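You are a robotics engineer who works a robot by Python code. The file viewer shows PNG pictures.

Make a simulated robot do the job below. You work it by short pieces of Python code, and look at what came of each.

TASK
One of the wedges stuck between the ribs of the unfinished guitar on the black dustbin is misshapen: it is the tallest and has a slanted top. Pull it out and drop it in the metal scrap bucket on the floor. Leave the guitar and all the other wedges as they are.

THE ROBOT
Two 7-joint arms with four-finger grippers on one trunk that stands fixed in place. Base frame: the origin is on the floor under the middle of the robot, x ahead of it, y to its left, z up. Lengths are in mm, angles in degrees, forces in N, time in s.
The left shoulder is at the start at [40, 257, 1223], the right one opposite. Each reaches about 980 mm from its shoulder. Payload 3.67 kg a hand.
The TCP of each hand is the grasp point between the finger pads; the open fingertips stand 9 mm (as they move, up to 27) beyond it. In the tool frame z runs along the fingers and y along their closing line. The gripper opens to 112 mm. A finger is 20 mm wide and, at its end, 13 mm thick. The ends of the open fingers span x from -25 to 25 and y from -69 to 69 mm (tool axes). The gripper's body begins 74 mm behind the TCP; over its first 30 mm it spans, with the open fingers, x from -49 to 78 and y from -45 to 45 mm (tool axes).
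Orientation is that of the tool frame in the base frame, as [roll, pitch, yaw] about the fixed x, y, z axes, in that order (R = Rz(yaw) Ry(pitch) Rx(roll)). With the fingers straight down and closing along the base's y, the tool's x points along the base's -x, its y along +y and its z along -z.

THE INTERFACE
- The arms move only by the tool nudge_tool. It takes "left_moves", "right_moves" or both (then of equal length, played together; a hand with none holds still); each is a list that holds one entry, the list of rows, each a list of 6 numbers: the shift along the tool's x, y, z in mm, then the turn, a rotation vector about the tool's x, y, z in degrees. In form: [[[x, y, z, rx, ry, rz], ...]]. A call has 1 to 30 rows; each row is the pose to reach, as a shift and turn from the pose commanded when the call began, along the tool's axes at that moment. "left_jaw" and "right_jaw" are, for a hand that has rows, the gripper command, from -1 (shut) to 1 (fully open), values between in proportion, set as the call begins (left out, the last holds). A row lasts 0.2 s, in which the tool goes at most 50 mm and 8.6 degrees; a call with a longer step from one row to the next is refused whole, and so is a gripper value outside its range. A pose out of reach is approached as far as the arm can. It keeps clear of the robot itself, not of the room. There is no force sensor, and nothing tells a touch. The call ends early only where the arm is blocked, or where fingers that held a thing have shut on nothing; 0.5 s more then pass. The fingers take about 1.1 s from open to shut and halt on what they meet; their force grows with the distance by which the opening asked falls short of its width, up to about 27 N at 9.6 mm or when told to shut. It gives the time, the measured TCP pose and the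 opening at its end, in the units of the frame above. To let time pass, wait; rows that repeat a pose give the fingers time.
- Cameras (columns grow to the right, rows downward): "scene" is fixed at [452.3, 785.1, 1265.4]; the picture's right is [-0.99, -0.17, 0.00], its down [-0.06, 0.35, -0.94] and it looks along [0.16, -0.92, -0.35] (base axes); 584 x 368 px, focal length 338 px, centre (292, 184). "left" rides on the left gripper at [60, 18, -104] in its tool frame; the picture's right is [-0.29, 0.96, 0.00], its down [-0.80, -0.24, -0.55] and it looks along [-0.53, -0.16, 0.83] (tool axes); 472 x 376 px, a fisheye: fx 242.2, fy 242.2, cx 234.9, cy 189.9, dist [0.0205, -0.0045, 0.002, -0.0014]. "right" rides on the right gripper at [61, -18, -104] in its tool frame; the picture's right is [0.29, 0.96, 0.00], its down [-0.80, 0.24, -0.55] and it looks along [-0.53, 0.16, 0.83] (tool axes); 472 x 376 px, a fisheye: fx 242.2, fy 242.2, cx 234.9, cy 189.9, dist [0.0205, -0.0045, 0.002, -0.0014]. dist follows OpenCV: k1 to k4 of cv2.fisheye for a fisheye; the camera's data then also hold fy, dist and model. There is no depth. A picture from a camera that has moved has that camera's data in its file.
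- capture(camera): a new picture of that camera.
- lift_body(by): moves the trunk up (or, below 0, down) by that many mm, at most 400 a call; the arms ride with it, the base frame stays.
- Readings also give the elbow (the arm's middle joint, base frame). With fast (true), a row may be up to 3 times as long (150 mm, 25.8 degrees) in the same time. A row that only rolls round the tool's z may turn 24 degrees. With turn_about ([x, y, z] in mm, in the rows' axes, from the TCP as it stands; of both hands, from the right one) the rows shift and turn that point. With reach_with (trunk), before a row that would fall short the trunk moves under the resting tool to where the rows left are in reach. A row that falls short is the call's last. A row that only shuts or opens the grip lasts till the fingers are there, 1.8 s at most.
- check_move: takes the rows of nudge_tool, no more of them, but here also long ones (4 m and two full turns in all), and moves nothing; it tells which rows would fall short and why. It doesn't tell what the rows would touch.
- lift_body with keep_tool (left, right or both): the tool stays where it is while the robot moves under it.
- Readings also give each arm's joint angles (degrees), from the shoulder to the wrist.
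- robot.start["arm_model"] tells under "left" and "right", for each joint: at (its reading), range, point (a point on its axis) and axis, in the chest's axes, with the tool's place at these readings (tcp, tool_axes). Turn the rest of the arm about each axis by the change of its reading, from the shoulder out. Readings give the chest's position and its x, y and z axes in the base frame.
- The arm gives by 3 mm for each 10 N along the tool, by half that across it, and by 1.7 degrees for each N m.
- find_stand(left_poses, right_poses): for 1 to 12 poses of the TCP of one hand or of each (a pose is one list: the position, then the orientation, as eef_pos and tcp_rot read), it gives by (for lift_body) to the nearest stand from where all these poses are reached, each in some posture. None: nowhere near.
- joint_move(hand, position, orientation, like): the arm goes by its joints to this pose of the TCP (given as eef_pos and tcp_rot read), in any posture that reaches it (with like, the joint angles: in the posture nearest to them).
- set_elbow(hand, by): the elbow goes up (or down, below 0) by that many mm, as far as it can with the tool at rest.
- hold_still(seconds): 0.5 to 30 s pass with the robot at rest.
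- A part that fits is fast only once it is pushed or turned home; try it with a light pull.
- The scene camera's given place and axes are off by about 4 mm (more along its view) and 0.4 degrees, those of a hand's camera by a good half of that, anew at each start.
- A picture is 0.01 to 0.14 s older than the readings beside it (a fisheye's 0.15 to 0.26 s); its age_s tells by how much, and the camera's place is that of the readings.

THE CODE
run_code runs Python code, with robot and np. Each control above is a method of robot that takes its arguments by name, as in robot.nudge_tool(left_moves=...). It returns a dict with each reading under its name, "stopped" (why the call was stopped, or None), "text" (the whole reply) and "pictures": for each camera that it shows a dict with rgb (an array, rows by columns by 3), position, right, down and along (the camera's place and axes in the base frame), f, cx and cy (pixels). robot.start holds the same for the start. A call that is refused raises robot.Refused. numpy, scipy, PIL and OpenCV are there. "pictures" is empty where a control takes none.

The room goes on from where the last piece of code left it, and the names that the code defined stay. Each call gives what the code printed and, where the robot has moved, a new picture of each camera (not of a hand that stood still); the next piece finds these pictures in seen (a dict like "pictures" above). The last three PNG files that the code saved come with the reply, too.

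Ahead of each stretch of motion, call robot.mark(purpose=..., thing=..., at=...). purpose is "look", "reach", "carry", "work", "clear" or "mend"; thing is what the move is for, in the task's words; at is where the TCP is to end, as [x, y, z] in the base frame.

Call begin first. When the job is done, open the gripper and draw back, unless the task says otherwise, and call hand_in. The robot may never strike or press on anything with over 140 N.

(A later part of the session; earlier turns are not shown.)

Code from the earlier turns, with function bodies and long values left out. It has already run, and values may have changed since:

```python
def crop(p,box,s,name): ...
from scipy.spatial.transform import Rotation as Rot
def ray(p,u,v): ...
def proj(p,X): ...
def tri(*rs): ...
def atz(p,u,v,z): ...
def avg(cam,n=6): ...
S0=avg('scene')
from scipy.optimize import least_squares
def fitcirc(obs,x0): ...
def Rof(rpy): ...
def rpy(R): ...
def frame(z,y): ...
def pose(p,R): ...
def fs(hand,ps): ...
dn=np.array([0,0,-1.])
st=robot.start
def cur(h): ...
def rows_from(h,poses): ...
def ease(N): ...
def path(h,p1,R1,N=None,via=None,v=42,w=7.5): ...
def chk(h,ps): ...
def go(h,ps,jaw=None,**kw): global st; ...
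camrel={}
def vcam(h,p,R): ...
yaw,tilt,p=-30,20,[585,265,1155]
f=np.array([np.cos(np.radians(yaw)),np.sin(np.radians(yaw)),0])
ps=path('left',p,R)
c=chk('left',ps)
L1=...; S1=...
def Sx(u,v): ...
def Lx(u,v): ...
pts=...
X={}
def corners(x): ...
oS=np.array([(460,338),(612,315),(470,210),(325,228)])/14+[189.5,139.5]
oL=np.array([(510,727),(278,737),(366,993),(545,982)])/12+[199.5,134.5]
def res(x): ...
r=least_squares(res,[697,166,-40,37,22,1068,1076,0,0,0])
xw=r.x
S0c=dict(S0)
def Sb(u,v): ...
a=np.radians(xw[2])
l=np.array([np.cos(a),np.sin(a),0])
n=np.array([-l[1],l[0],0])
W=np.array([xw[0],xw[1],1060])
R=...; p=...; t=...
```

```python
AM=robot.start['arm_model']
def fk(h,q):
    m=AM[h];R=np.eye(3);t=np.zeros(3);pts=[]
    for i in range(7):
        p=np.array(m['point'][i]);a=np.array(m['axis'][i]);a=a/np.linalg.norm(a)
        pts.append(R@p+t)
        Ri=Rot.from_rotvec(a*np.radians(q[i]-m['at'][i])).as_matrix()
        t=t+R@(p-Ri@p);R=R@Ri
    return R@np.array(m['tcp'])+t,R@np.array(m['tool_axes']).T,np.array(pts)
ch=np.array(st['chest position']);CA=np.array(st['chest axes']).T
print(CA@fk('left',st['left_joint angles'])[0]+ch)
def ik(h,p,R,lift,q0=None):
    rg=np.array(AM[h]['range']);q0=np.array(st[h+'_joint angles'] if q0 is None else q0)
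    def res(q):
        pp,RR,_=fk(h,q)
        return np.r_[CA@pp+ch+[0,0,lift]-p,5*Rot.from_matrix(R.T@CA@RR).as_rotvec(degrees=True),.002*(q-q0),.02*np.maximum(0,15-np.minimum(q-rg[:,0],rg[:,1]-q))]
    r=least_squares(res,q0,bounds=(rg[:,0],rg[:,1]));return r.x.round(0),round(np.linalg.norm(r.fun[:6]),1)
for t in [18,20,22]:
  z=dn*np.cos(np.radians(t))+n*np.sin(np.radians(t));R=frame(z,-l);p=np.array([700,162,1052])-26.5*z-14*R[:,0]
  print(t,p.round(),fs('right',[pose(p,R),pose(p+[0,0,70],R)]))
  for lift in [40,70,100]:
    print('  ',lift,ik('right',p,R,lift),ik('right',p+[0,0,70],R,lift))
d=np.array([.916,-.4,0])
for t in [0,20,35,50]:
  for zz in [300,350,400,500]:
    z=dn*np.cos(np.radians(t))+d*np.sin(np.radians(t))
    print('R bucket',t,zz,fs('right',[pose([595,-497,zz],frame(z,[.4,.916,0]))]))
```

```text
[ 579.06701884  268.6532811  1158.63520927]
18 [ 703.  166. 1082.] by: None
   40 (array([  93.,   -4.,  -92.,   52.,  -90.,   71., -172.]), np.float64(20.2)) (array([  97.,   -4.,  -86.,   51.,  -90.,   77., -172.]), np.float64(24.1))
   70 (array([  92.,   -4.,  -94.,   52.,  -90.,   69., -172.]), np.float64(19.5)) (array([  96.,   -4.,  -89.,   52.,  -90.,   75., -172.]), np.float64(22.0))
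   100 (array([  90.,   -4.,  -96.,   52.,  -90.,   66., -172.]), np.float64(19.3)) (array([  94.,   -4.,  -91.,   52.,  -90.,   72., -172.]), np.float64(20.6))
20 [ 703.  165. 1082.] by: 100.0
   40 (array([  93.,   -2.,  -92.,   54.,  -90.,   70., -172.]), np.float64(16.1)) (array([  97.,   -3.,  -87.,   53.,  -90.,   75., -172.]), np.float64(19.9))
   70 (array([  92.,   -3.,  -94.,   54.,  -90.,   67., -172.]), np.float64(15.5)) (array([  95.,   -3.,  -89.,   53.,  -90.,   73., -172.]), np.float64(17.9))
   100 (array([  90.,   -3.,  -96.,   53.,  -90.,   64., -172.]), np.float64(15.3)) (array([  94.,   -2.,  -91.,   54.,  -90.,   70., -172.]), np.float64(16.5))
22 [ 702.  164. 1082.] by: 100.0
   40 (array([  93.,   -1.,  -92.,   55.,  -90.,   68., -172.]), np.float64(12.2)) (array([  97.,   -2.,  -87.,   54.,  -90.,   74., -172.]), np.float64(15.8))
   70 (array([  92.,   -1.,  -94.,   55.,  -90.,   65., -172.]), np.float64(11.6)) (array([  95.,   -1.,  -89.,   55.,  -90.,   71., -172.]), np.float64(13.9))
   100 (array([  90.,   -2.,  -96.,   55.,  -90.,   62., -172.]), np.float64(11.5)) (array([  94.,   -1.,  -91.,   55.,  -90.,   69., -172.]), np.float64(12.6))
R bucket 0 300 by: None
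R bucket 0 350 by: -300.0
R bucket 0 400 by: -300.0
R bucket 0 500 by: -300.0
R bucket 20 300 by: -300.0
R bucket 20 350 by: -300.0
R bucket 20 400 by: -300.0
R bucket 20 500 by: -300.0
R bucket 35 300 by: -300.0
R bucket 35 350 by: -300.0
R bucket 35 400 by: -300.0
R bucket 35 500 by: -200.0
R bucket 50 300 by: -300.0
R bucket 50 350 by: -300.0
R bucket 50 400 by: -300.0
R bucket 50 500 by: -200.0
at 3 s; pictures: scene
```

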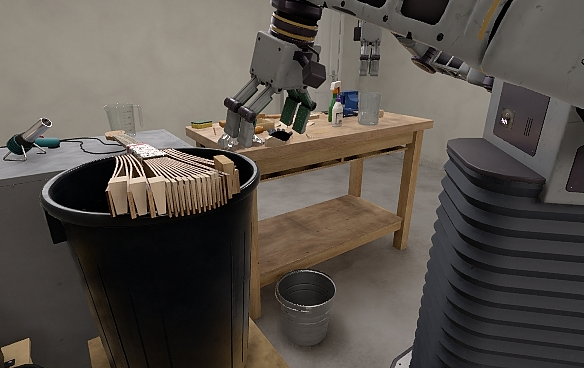

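```python
q0=[92,-5,-90,50,-90,70,0]
for t in [14,16,18,20,22,25]:
  z=dn*np.cos(np.radians(t))+n*np.sin(np.radians(t));R=frame(z,l);p=np.array([700,162,1052])-26.5*z+14*R[:,0]
  print(t,p.round(),fs('right',[pose(p,R),pose(p+[0,0,70],R)]))
  for lift in [0,60,100]:
    print('  ',lift,ik('right',p,R,lift,q0),ik('right',p+[0,0,70],R,lift,q0))
print(CA@fk('right',st['right_joint angles'])[0]+ch)
```

```text
14 [ 705.  168. 1081.] by: None
   0 (array([ 96., -14., -89.,  31., -85.,  81.,  -5.]), np.float64(0.0)) (array([102., -20., -88.,  20., -81.,  86., -10.]), np.float64(0.0))
   60 (array([ 91., -13., -90.,  34., -88.,  77.,  -4.]), np.float64(0.0)) (array([ 97., -15., -89.,  30., -84.,  82.,  -6.]), np.float64(0.0))
   100 (array([ 88., -13., -91.,  34., -90.,  74.,  -4.]), np.float64(0.0)) (array([ 94., -14., -90.,  33., -87.,  79.,  -4.]), np.float64(0.0))
16 [ 704.  167. 1081.] by: None
   0 (array([ 96., -11., -89.,  37., -86.,  79.,  -3.]), np.float64(0.0)) (array([102., -15., -88.,  30., -82.,  84.,  -6.]), np.float64(0.0))
   60 (array([ 91., -10., -90.,  39., -89.,  75.,  -2.]), np.float64(0.0)) (array([ 97., -11., -89.,  36., -85.,  79.,  -3.]), np.float64(0.0))
   100 (array([ 88., -10., -91.,  39., -90.,  72.,  -2.]), np.float64(0.0)) (array([ 94., -10., -89.,  39., -87.,  77.,  -2.]), np.float64(0.0))
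18 [ 703.  166. 1082.] by: None
   0 (array([ 96.,  -8., -88.,  42., -87.,  77.,  -1.]), np.float64(0.0)) (array([102., -11., -87.,  36., -83.,  81.,  -3.]), np.float64(0.0))
   60 (array([ 91.,  -7., -90.,  44., -89.,  72.,   0.]), np.float64(0.0)) (array([ 96.,  -9., -88.,  41., -86.,  77.,  -1.]), np.float64(0.0))
   100 (array([ 88.,  -8., -92.,  43., -90.,  69.,   0.]), np.float64(0.0)) (array([ 93.,  -8., -89.,  43., -88.,  75.,   0.]), np.float64(0.0))
20 [ 703.  165. 1082.] by: 100.0
   0 (array([ 95.,  -6., -88.,  46., -88.,  75.,   1.]), np.float64(0.0)) (array([101.,  -8., -85.,  41., -85.,  80.,  -1.]), np.float64(0.0))
   60 (array([ 91.,  -5., -90.,  48., -90.,  70.,   2.]), np.float64(0.0)) (array([ 96.,  -6., -88.,  46., -87.,  75.,   1.]), np.float64(0.0))
   100 (array([ 88.,  -5., -92.,  47., -91.,  67.,   2.]), np.float64(0.0)) (array([ 93.,  -5., -89.,  47., -89.,  72.,   2.]), np.float64(0.0))
22 [ 702.  164. 1082.] by: 100.0
   0 (array([ 95.,  -4., -88.,  50., -88.,  73.,   3.]), np.float64(0.0)) (array([100.,  -6., -85.,  45., -86.,  78.,   1.]), np.float64(0.0))
   60 (array([ 91.,  -3., -90.,  51., -91.,  68.,   3.]), np.float64(0.0)) (array([ 96.,  -4., -87.,  49., -88.,  73.,   3.]), np.float64(0.0))
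   100 (array([ 88.,  -3., -92.,  51., -92.,  65.,   3.]), np.float64(0.0)) (array([ 93.,  -3., -89.,  51., -89.,  70.,   3.]), np.float64(0.0))
25 [ 701.  163. 1082.] by: 100.0
   0 (array([ 94.,  -1., -88.,  55., -90.,  69.,   5.]), np.float64(0.0)) (array([ 99.,  -2., -85.,  51., -87.,  75.,   3.]), np.float64(0.0))
   60 (array([ 90.,  -0., -90.,  56., -92.,  65.,   6.]), np.float64(0.0)) (array([ 95.,  -1., -87.,  54., -89.,  70.,   5.]), np.float64(0.0))
   100 (array([ 87.,  -0., -92.,  55., -93.,  62.,   6.]), np.float64(0.0)) (array([ 92.,  -0., -89.,  56., -91.,  67.,   5.]), np.float64(0.0))
[ 410.91889729 -290.93549742 1222.37129485]
at 3 s; pictures: scene
```

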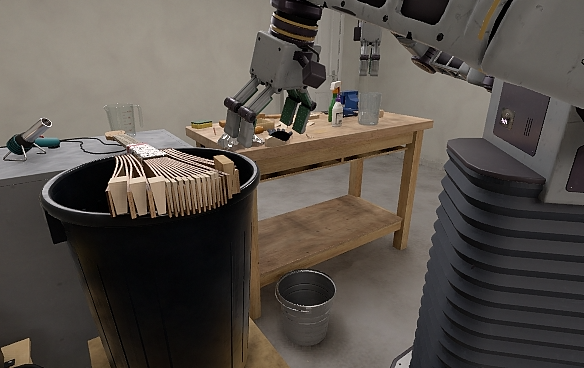

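```python
for t in [14,16,18,20,22,25]:
  z=dn*np.cos(np.radians(t))+n*np.sin(np.radians(t));R=frame(z,l);p=np.array([700,162,1052])-26.5*z+14*R[:,0]
  ps=path('right',p-70*z,R,N=20)+[(p-35*z,R),(p,R),(p+[0,0,35],R),(p+[0,0,70],R)]
  print(t,chk('right',ps))
```

```text
14 every row is in reach
16 every row is in reach
18 every row is in reach
20 every row is in reach
22 every row is in reach
25 every row is in reach
at 3 s; pictures: scene
```

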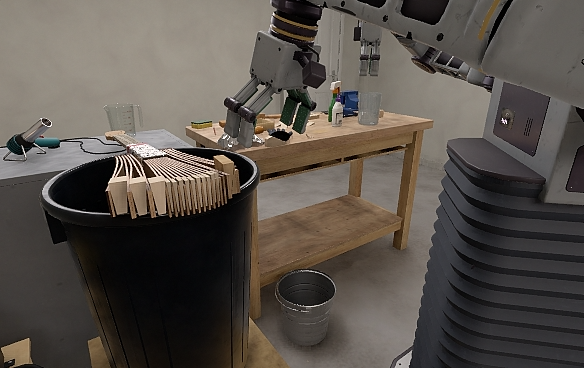

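```python
t=15
z=dn*np.cos(np.radians(t))+n*np.sin(np.radians(t));RG=frame(z,l);pG=np.array([699,163,1054])-26.5*z+10*RG[:,0]
pre=pG-55*z
ps=path('right',pre,RG,via=[600,20,1230],w=8)
print(len(ps),pre)
robot.mark(purpose='reach',thing='misshapen wedge',at=[float(a) for a in pG])
go('right',ps,jaw=0.15)
R2=avg('right');L2=avg('left');S2=avg('scene')
crop(R2,(100,60,400,300),4,'a.png');crop(S2,(170,90,280,220),8,'b.png');crop(L2,(170,130,310,280),7,'c.png')
```

```text
26 [ 691.78604216  154.12833368 1135.31114529]
None clock: 8.7
left_eef_pos: [585.0, 269.4, 1155.8]
left_tcp_rot: [-180.0, 20.0, 150.1]
left_finger_gap: 111.9
left_joint angles: [94.9, 63.3, -75.7, 107.9, -87.6, 87.6, -164.6]
left_elbow: [226.2, 555.6, 1245.1]
right_eef_pos: [691.2, 154.4, 1135.6]
right_tcp_rot: [179.9, -15.1, 50.9]
right_finger_gap: 64.1
right_joint angles: [103.2, -6.8, -92.3, 44.3, -78.5, 81.3, 0.6]
right_elbow: [376.1, -181.3, 1299.5]
right joints allow a turn about the tool's z of: [170.0, -170.0]
trunk travel left (down, up): [-344.0, 170.0]
chest position: [5.3, 3.2, 1221.9]
chest axes: [[1.0, 0.0, -0.0052], [0.0, 1.0, -0.002], [0.0052, 0.002, 1.0]]
at 9 s; pictures: scene, right, a.png, b.png, c.png
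```

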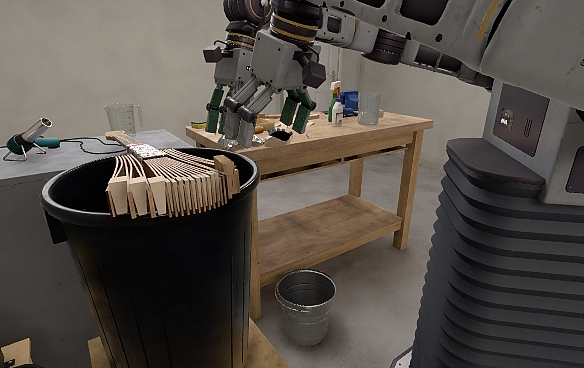

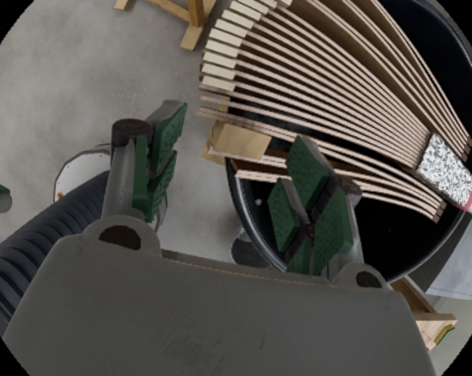

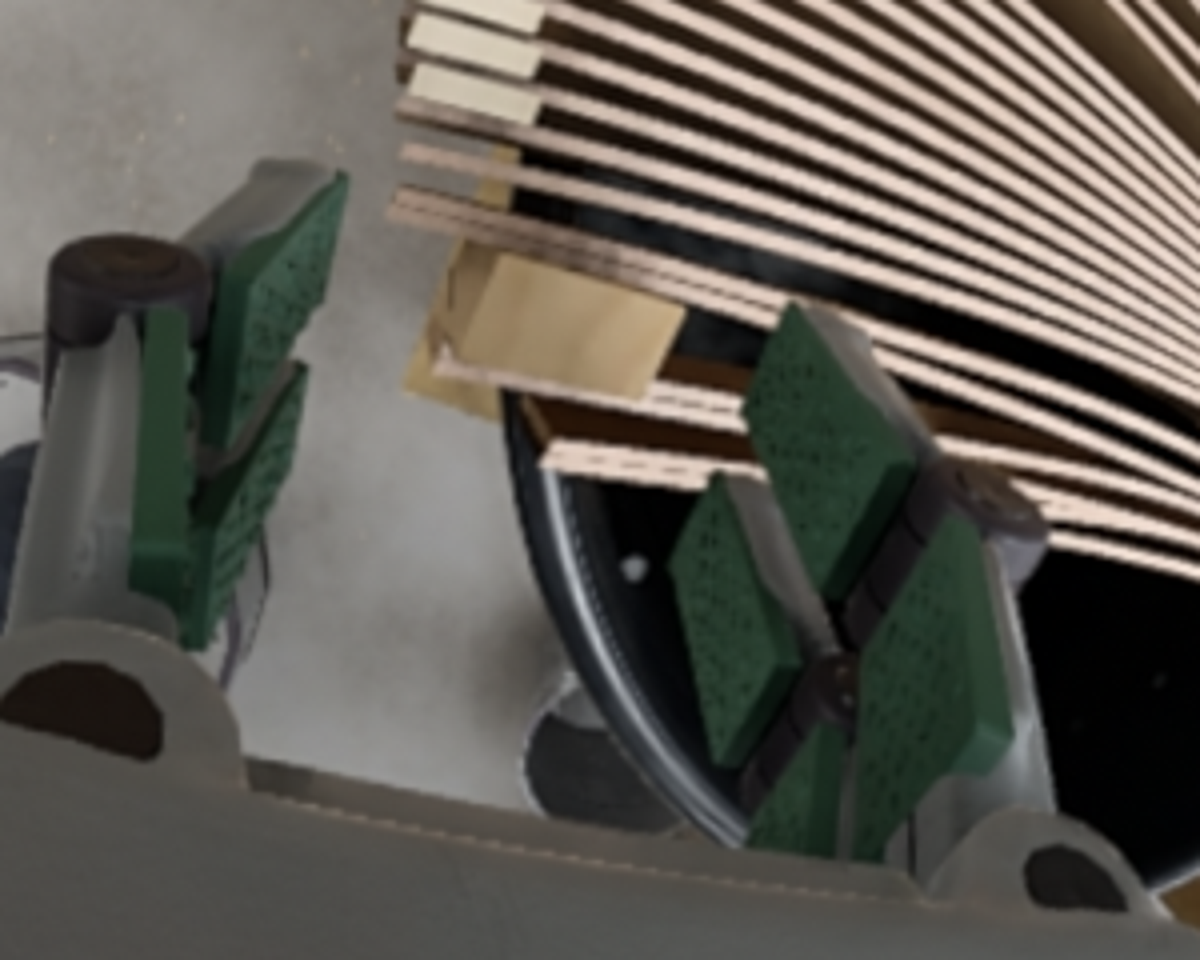

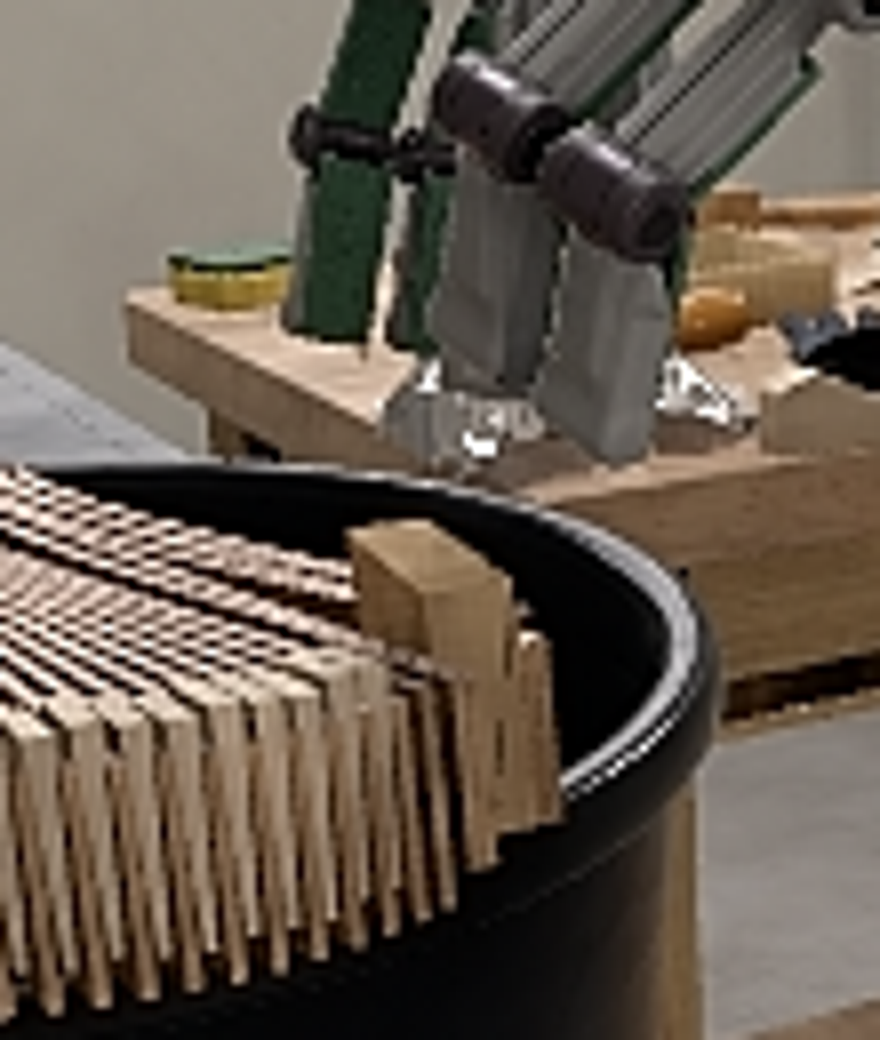

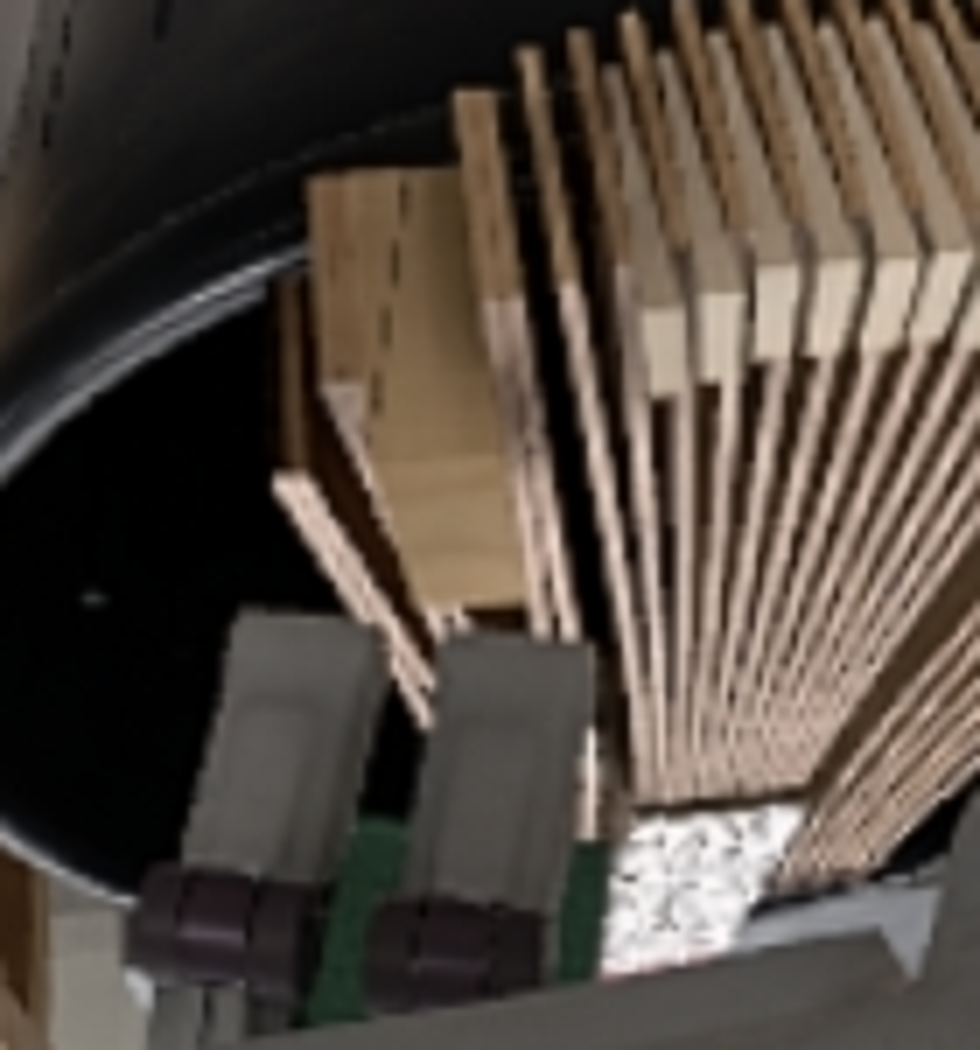

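```python
def crop2(p,box,s,name,g=.75):
    im=(255*(p['rgb']/255.)**g).astype(np.uint8);crop(im,box,s,name)
crop2(R2,(165,70,315,215),8,'a.png');crop2(L2,(195,165,280,240),12,'b.png');crop2(S2,(195,115,250,185),14,'c.png')
```

```text
at 9 s; pictures: a.png, b.png, c.png
```

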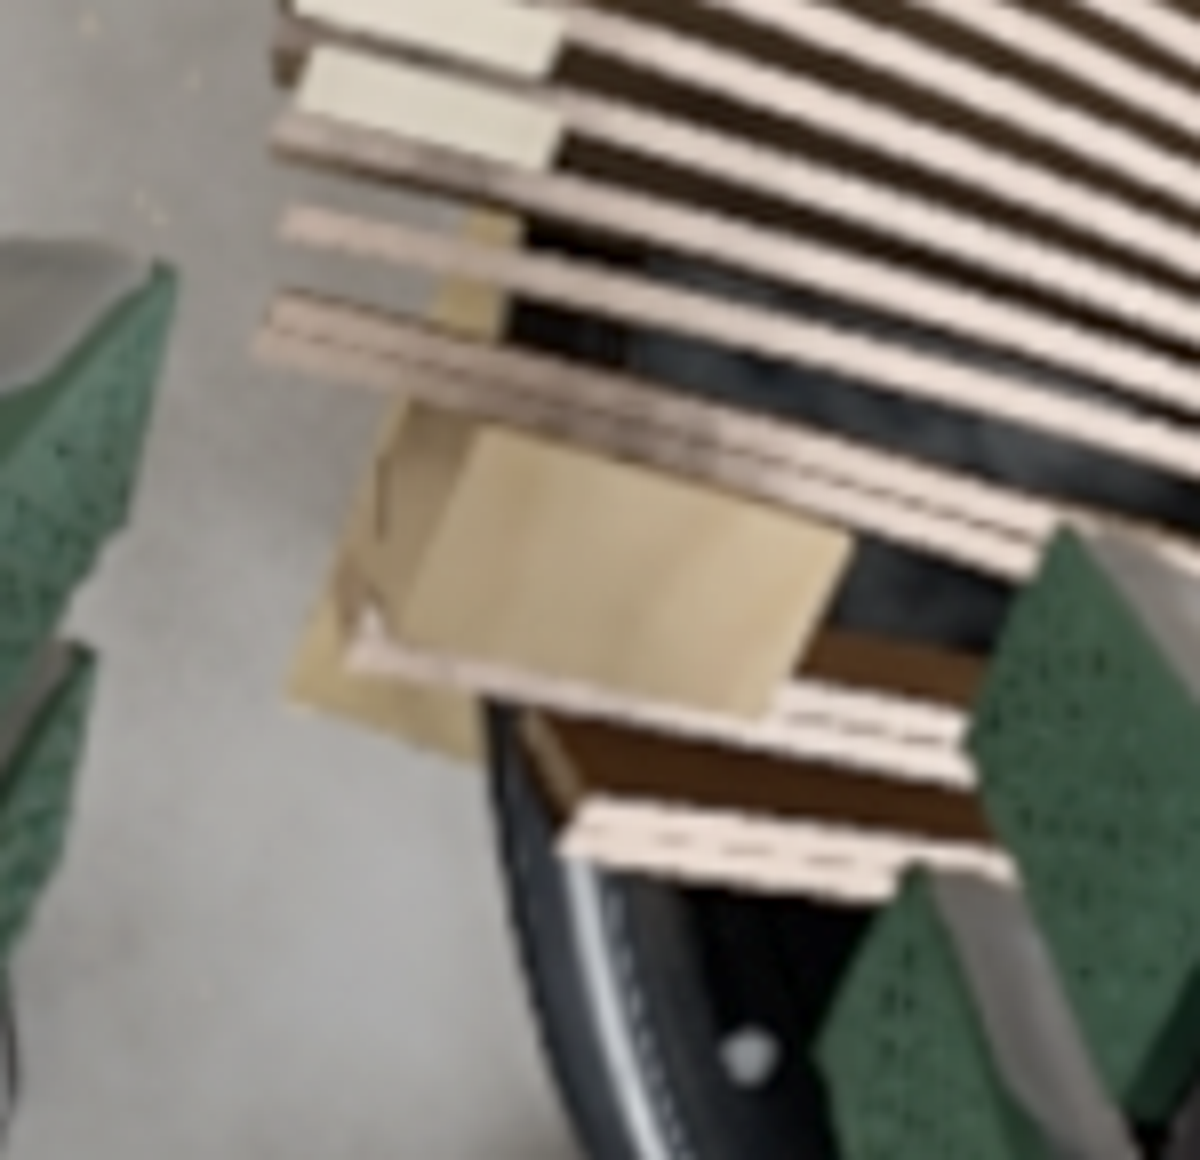

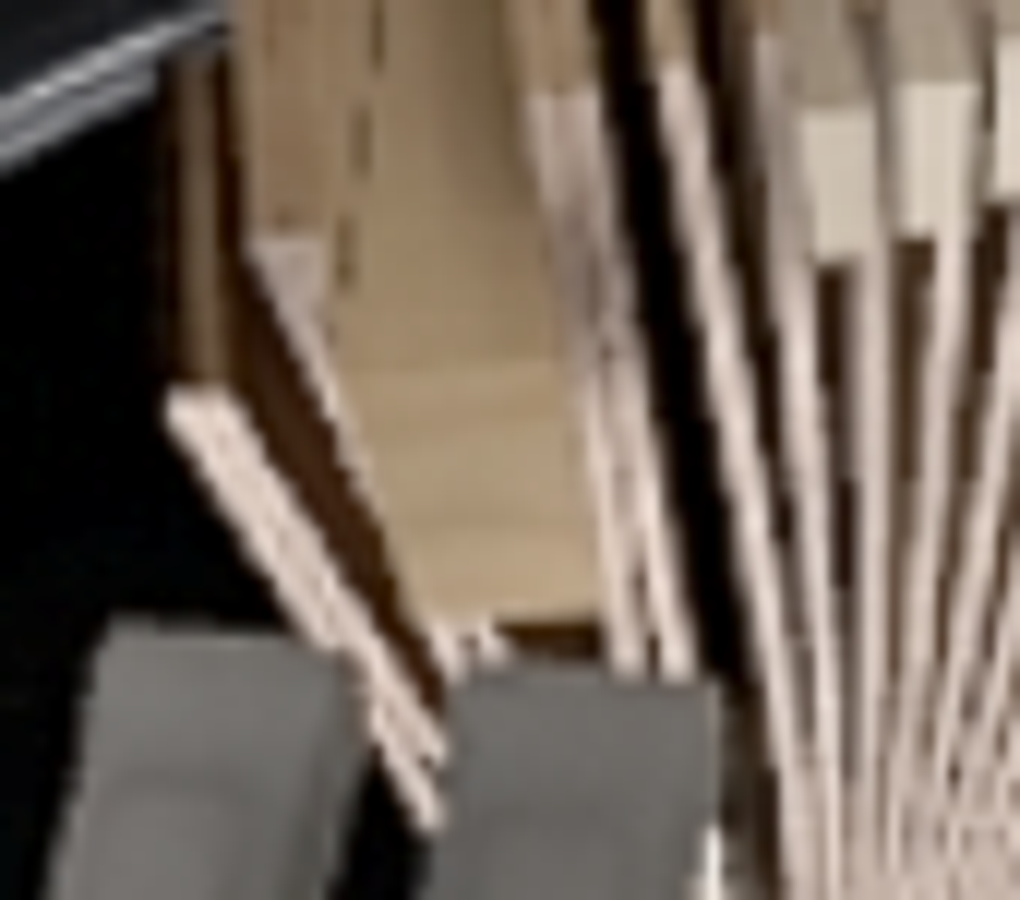

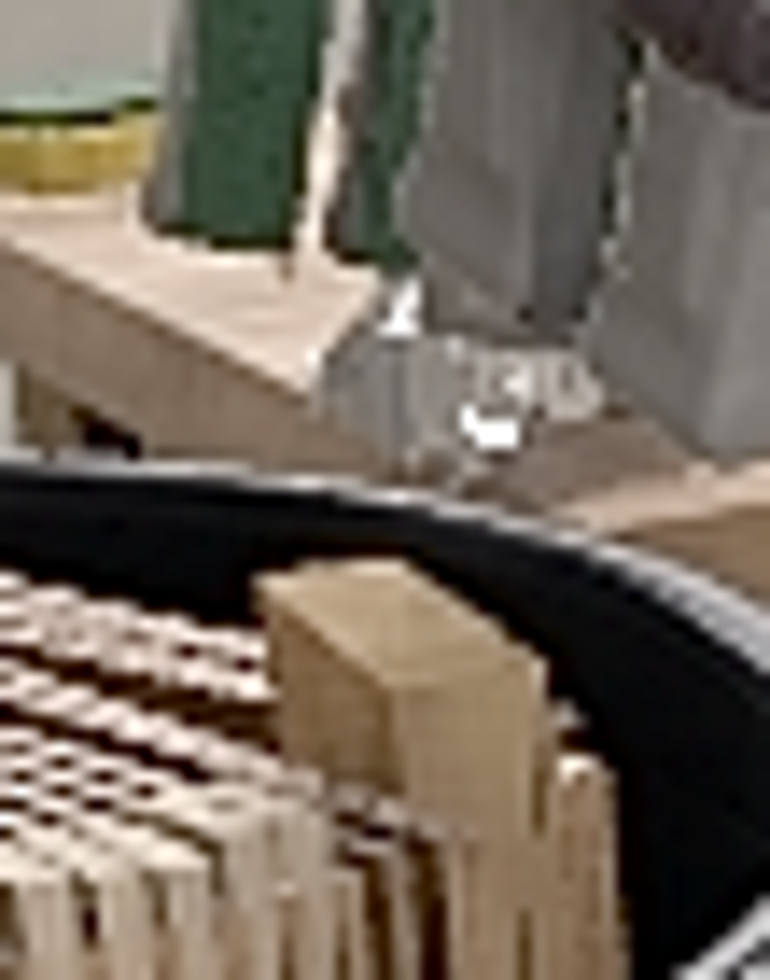

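```python
pr=lambda u,v:np.array([164.5+u/8,69.5+v/8]);pl=lambda u,v:np.array([194.5+u/12,164.5+v/12]);pS=lambda u,v:np.array([194.5+u/14,114.5+v/14])
cams=[R2,L2,S2]
O={'o+':[pr(484,425),pl(565,360),pS(392,687)],'o-':[pr(388,636),pl(338,372),pS(543,660)],'i-':[pr(762,722),pl(425,626),pS(402,560)],'i+':[pr(855,540),pl(602,617),pS(253,577)],
'rib1':[pr(570,825),pl(198,392),pS(565,712)],'rib2':[pr(360,635),pl(283,240),pS(590,770)],'rib3':[pr(265,325),pl(563,94),None],'rib4':[pr(287,222),pl(675,66),None],
'thin_o':[pr(308,78),pl(835,108),pS(292,815)],'thin_i':[pr(555,145),pl(838,260),None]}
keys=list(O)
X0=[tri(*[ray(c,*o) for c,o in zip(cams,O[k]) if o is not None]) for k in keys]
for k,x in zip(keys,X0):print(k,x[0].round(1),x[1])
pT,RT=cur('right');g=32.05
F=[(0,(25,-g),pr(178,265)),(0,(5,-g),pr(127,525)),(0,(-5,-g),pr(98,650)),(0,(-25,-g),pr(62,860)),(0,(25,g),pr(1058,522)),(0,(5,g),pr(965,745)),(0,(-5,g),pr(908,865)),(0,(-25,g),pr(815,1050)),
(2,(25,g),pS(180,238)),(2,(5,g),pS(290,252)),(2,(-5,g),pS(358,262)),(1,(-25,-g-7),pl(110,622)),(1,(-5,-g-7),pl(345,642)),(1,(5,-g-7),pl(470,662)),(1,(25,-g-7),pl(720,682))]
def adj(c,d):
    q=dict(c);q['position']=c['position']+d[:3];M=Rot.from_rotvec(np.radians(d[3:])).as_matrix()
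    for k in('right','down','along'):q[k]=M@c[k]
    return q
sig=np.array([[1.5]*3+[.3]*3,[2.5]*3+[.4]*3,[4]*3+[.4]*3])
def res(x):
    D=x[:18].reshape(3,6);cs=[adj(c,d) for c,d in zip(cams,D)];Xs=x[21:].reshape(-1,3);r=[(D/sig).ravel()]
    for k,Xk in zip(keys,Xs):
        for c,o in zip(cs,O[k]):
            if o is not None:r.append((proj(c,Xk)[0]-o)/.5)
    for i,(a,b),o in F:
        a=np.sign(a)*(x[19] if abs(a)>10 else x[20])
        r.append((proj(cs[i],pT+RT@[a,b,x[18]])[0]-o)/1.)
    return np.concatenate(r)
r=least_squares(res,np.r_[np.zeros(18),24,25,5,np.ravel([x[0] for x in X0])])
D=r.x[:18].reshape(3,6);print(D.round(2),r.x[18:21].round(1),np.sqrt(np.mean(r.fun**2)),r.fun[-30:].round(1))
XB=dict(zip(keys,r.x[21:].reshape(-1,3)))
for k in keys:print(k,XB[k].round(1),(RT.T@(XB[k]-pT)).round(1))
ll=XB['i+']+XB['i-']-XB['o+']-XB['o-'];nn=XB['i+']-XB['i-']+XB['o+']-XB['o-']
print(ll/2,nn/2,np.degrees(np.arctan2(ll[1],ll[0])),np.degrees(np.arctan2(nn[1],nn[0]))-90)
```

```text
o+ [ 696.3  176.6 1064.6] [1.6, 2.4, 2.3]
o- [ 679.4  161.4 1064.6] [1.9, 2.5, 2.6]
i- [ 708.7  141.  1073.2] [2.2, 2.0, 2.7]
i+ [ 724.5  153.9 1073.3] [0.9, 2.2, 1.8]
rib1 [ 687.3  131.5 1046.8] [2.2, 2.8, 2.8]
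rib2 [ 674.8  159.8 1048.1] [2.6, 1.8, 2.8]
rib3 [ 681.5  193.9 1045.8] [0.1, 0.1]
rib4 [ 688.  203. 1045.] [0.1, 0.1]
thin_o [ 695.2  215.  1058.3] [1.0, 2.6, 2.2]
thin_i [ 715.7  199.  1053.5] [0.0, 0.0]
[[ 2.26 -0.04  0.98 -0.08 -0.16 -0.08]
 [ 2.64 -0.76 -0.09  0.15  0.09  0.12]
 [ 1.33 -0.94 -3.21  0.3   0.08  0.33]] [25.7 24.8  5.4] 0.5145306126864081 [ 0.8 -0.   0.  -0.6  0.3  0.1 -0.3  0.7  0.  -0.3 -0.8  0.1 -0.2 -0.4
  0.5  0.4 -0.4  0.6  0.4  0.8  0.2  0.7  1.2  0.7  0.1  0.8  0.3  0.1
 -1.   0.1]
o+ [ 700.8  175.7 1059.3] [ 1.9 -6.1 79.5]
o- [ 683.6  160.2 1059.3] [-20.2  -9.7  73.5]
i- [ 714.1  138.9 1067.7] [-15.3  27.5  66.3]
i+ [ 729.4  152.2 1067.8] [ 3.9 31.  71.3]
rib1 [ 692.   129.2 1040.6] [-43.1  16.4  86.8]
rib2 [ 679.3  158.7 1042.8] [-28.2 -12.1  88.5]
rib3 [ 684.3  193.8 1044.9] [  1.7 -30.3  94.4]
rib4 [ 690.8  202.9 1044. ] [ 12.2 -31.   98.1]
thin_o [ 699.   214.9 1053.3] [ 28.7 -32.2  92.9]
thin_i [ 718.8  198.8 1052.3] [28.3 -6.8 93.9]
[ 29.61939915 -22.37916381   8.42590085] [16.23967213 14.37388673  0.0516454 ] -37.073149947033684 -48.48765600887356
at 9 s; pictures: none, as the robot has not moved
```

```python
a=np.radians(-48.5);l=np.array([np.cos(a),np.sin(a),0]);n=np.array([-l[1],l[0],0])
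C=np.mean([XB[k] for k in('o+','o-','i-','i+')],0)
t=18
z=dn*np.cos(np.radians(t))+n*np.sin(np.radians(t));RG=frame(z,l)
tip=np.array([C[0],C[1],1048.5])+1.0*n
pG=tip-27*z+15*RG[:,0]
print(pG)
ps=path('right',pG,RG,N=8,via=pG+[0,0,35]-3*n)
c=chk('right',ps+[(pG+[0,0,40],RG),(pG+[0,0,80],RG)]);print(c)
if c.startswith('every'):
    robot.mark(purpose='reach',thing='misshapen wedge',at=[float(a) for a in pG])
    go('right',ps)
    R3=avg('right');L3=avg('left');S3=avg('scene')
    crop2(R3,(130,80,370,280),5,'a.png');crop2(L3,(185,135,285,235),10,'b.png');crop2(S3,(185,125,265,205),12,'c.png')
```

```text
[ 712.16966196  161.3018811  1078.81378086]
every row is in reach
None clock: 11.5
left_eef_pos: [584.9, 269.3, 1155.8]
left_tcp_rot: [-180.0, 20.0, 150.1]
left_finger_gap: 111.9
left_joint angles: [94.9, 63.3, -75.7, 107.9, -87.6, 87.6, -164.6]
left_elbow: [226.2, 555.6, 1245.1]
right_eef_pos: [709.0, 159.3, 1080.8]
right_tcp_rot: [179.9, -18.0, 41.9]
right_finger_gap: 64.1
right_joint angles: [99.4, -6.9, -95.6, 45.2, -82.1, 73.9, 10.3]
right_elbow: [380.8, -182.2, 1274.5]
right joints allow a turn about the tool's z of: [160.0, -180.0]
trunk travel left (down, up): [-344.0, 170.0]
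chest position: [5.3, 3.0, 1221.9]
chest axes: [[1.0, 0.0, -0.0051], [0.0, 1.0, -0.0019], [0.0051, 0.0019, 1.0]]
at 11 s; pictures: scene, right, a.png, b.png, c.png
```

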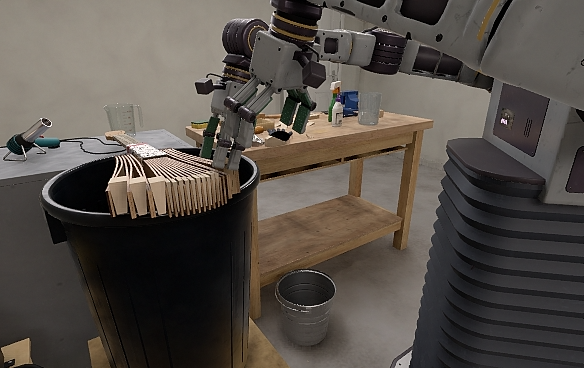

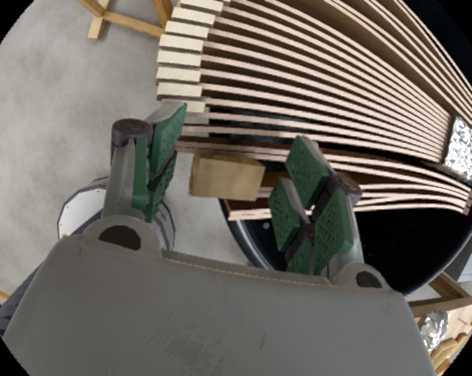

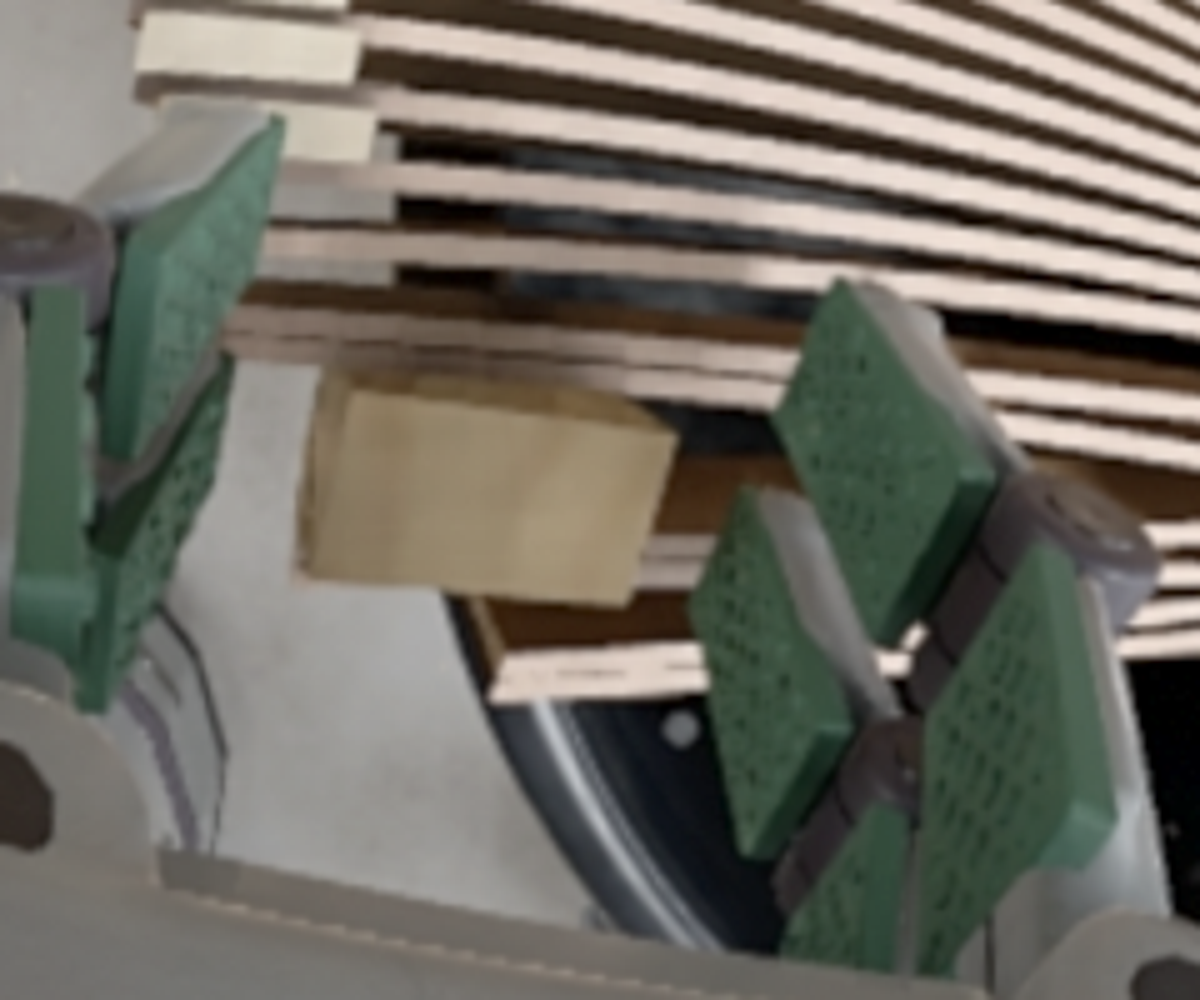

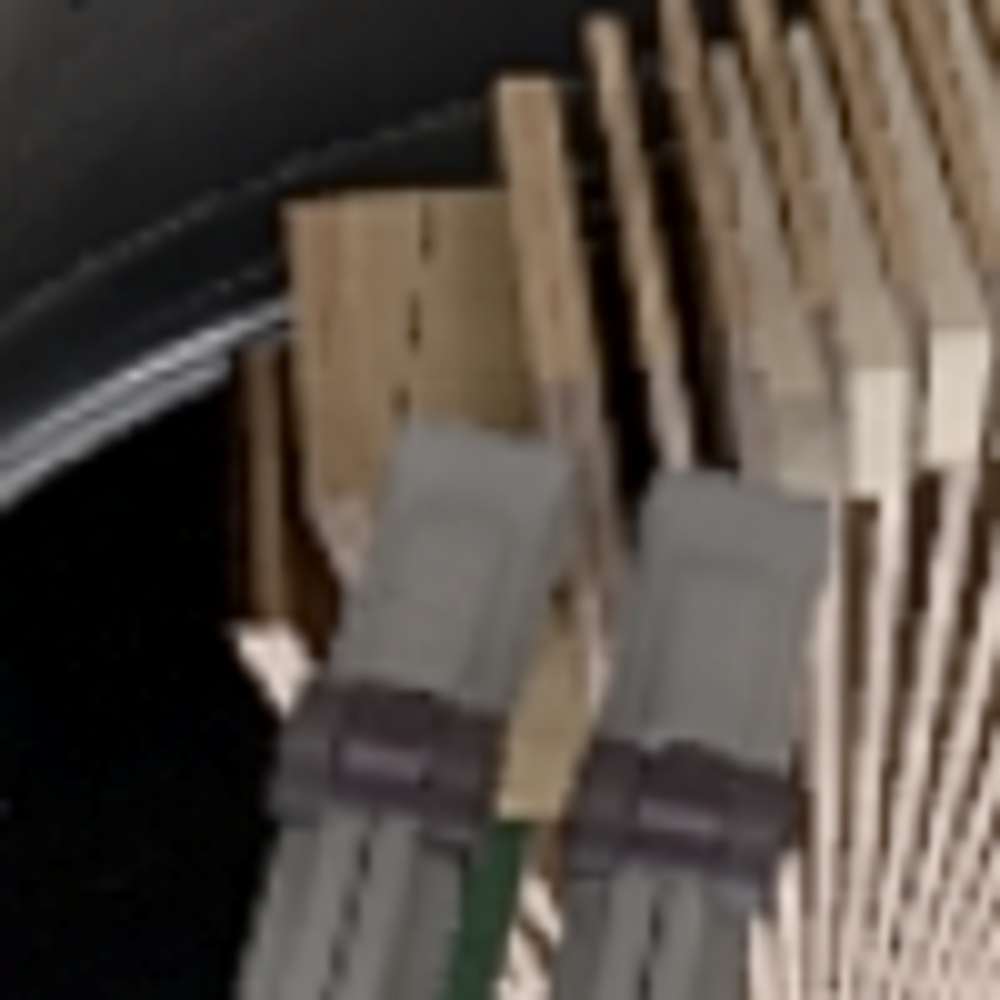

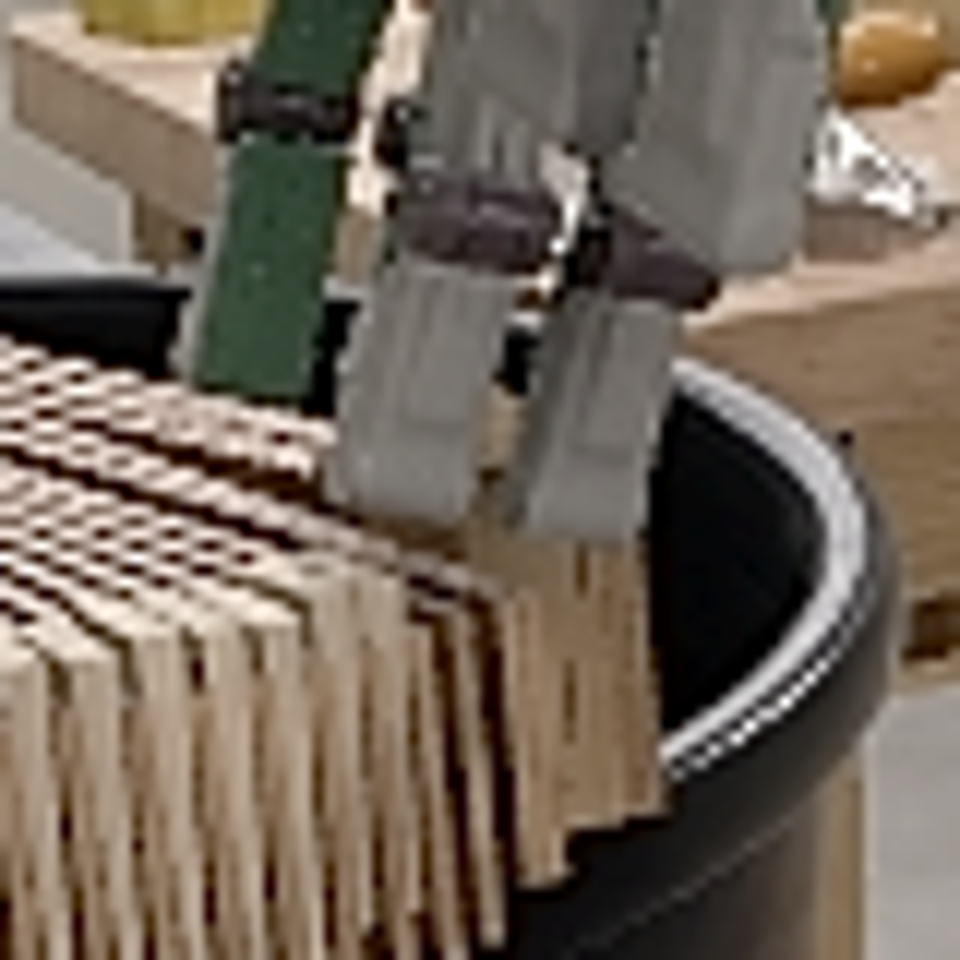

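```python
p2,R2T=pT.copy(),RT.copy()
cR=adj(R2,D[0]);cL=adj(L3,D[1]);cS=adj(S3,D[2])
camrel['right']=(cR,R2T.T@(cR['position']-p2),[R2T.T@cR[k] for k in('right','down','along')])
p3,R3T=cur('right')
q=lambda u,v:np.array([129.5+u/5,79.5+v/5])
O3={'o+':q(350,388),'o-':q(312,575),'i-':q(628,606),'i+':q(678,435),'rib1':q(497,678),'thin_i':q(374,137)}
F3=[(cL,(-25,-39),np.array([184.5+41.2,134.5+41.5])),(cL,(25,-39),np.array([184.5+83.8,134.5+50.2])),(cS,(25,32),np.array([184.5+195/12,124.5+388/12])),(cS,(5,32),np.array([184.5+300/12,124.5+408/12]))]
def res(x):
    c=vcam('right',p3+x,R3T)
    return np.concatenate([proj(c,XB[k])[0]-o for k,o in O3.items()]+[proj(cc,p3+x+R3T@[a,b,25.7])[0]-o for cc,(a,b),o in F3])
r=least_squares(res,np.zeros(3));print(r.x.round(1),r.fun.round(1))
for k in keys:print(k,(R3T.T@(XB[k]-p3-r.x)).round(1))
for xx in(-25,-5,5,25):print(xx,(p3+r.x+R3T@[xx,-18,27]).round(1))
print(robot.capture(camera='scene')['text'])
```

```text
[ 1.2  1.1 -0.4] [ 0.6  0.3 -0.9  0.2 -0.2 -0.7  1.   0.4 -0.5  0.   0.3  0.1  0.   0.9
 -0.6  0.4 -0.5  0.7  0.   0.5]
o+ [ -3.5 -17.7  21. ]
o- [-25.5 -17.6  13.8]
i- [-14.8  18.7   8.6]
i+ [ 4.5 19.  14.7]
rib1 [-45.   11.1  27.3]
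rib2 [-34.6 -19.3  28.3]
rib3 [ -8.1 -42.2  34.7]
rib4 [  2.  -44.6  38.9]
thin_o [ 18.3 -48.   34.3]
thin_i [ 21.7 -22.9  36.6]
-25 [ 686.7  163.5 1047. ]
-5 [ 700.9  176.2 1053.1]
5 [ 707.9  182.5 1056.2]
25 [ 722.1  195.2 1062.4]
taken
at 11 s; pictures: none, as the robot has not moved
```

```python
p,R=cur('right');p1=p+1.0*n+[0,0,-2]
robot.mark(purpose='reach',thing='misshapen wedge',at=[float(a) for a in p1])
go('right',[(p1,R)]*3,jaw=-1)
R4=avg('right');L4=avg('left');S4=avg('scene')
crop2(R4,(130,80,370,280),5,'a.png');crop2(L4,(185,135,285,235),10,'b.png');crop2(S4,(185,125,265,205),12,'c.png')
```

```text
None clock: 12.1
left_eef_pos: [585.1, 269.9, 1155.6]
left_tcp_rot: [-180.0, 20.0, 150.1]
left_finger_gap: 111.9
left_joint angles: [94.9, 63.3, -75.7, 107.9, -87.6, 87.6, -164.5]
left_elbow: [226.2, 555.6, 1245.1]
right_eef_pos: [711.1, 161.4, 1077.3]
right_tcp_rot: [180.0, -17.6, 41.4]
right_finger_gap: 36.0
right_joint angles: [99.2, -7.5, -95.6, 44.2, -82.1, 74.1, 10.3]
right_elbow: [378.8, -180.7, 1270.5]
right joints allow a turn about the tool's z of: [160.0, -180.0]
trunk travel left (down, up): [-344.0, 170.0]
chest position: [5.4, 3.5, 1221.9]
chest axes: [[1.0, 0.0001, -0.0053], [-0.0001, 1.0, -0.0023], [0.0053, 0.0023, 1.0]]
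at 12 s; pictures: scene, right, a.png, b.png, c.png
```

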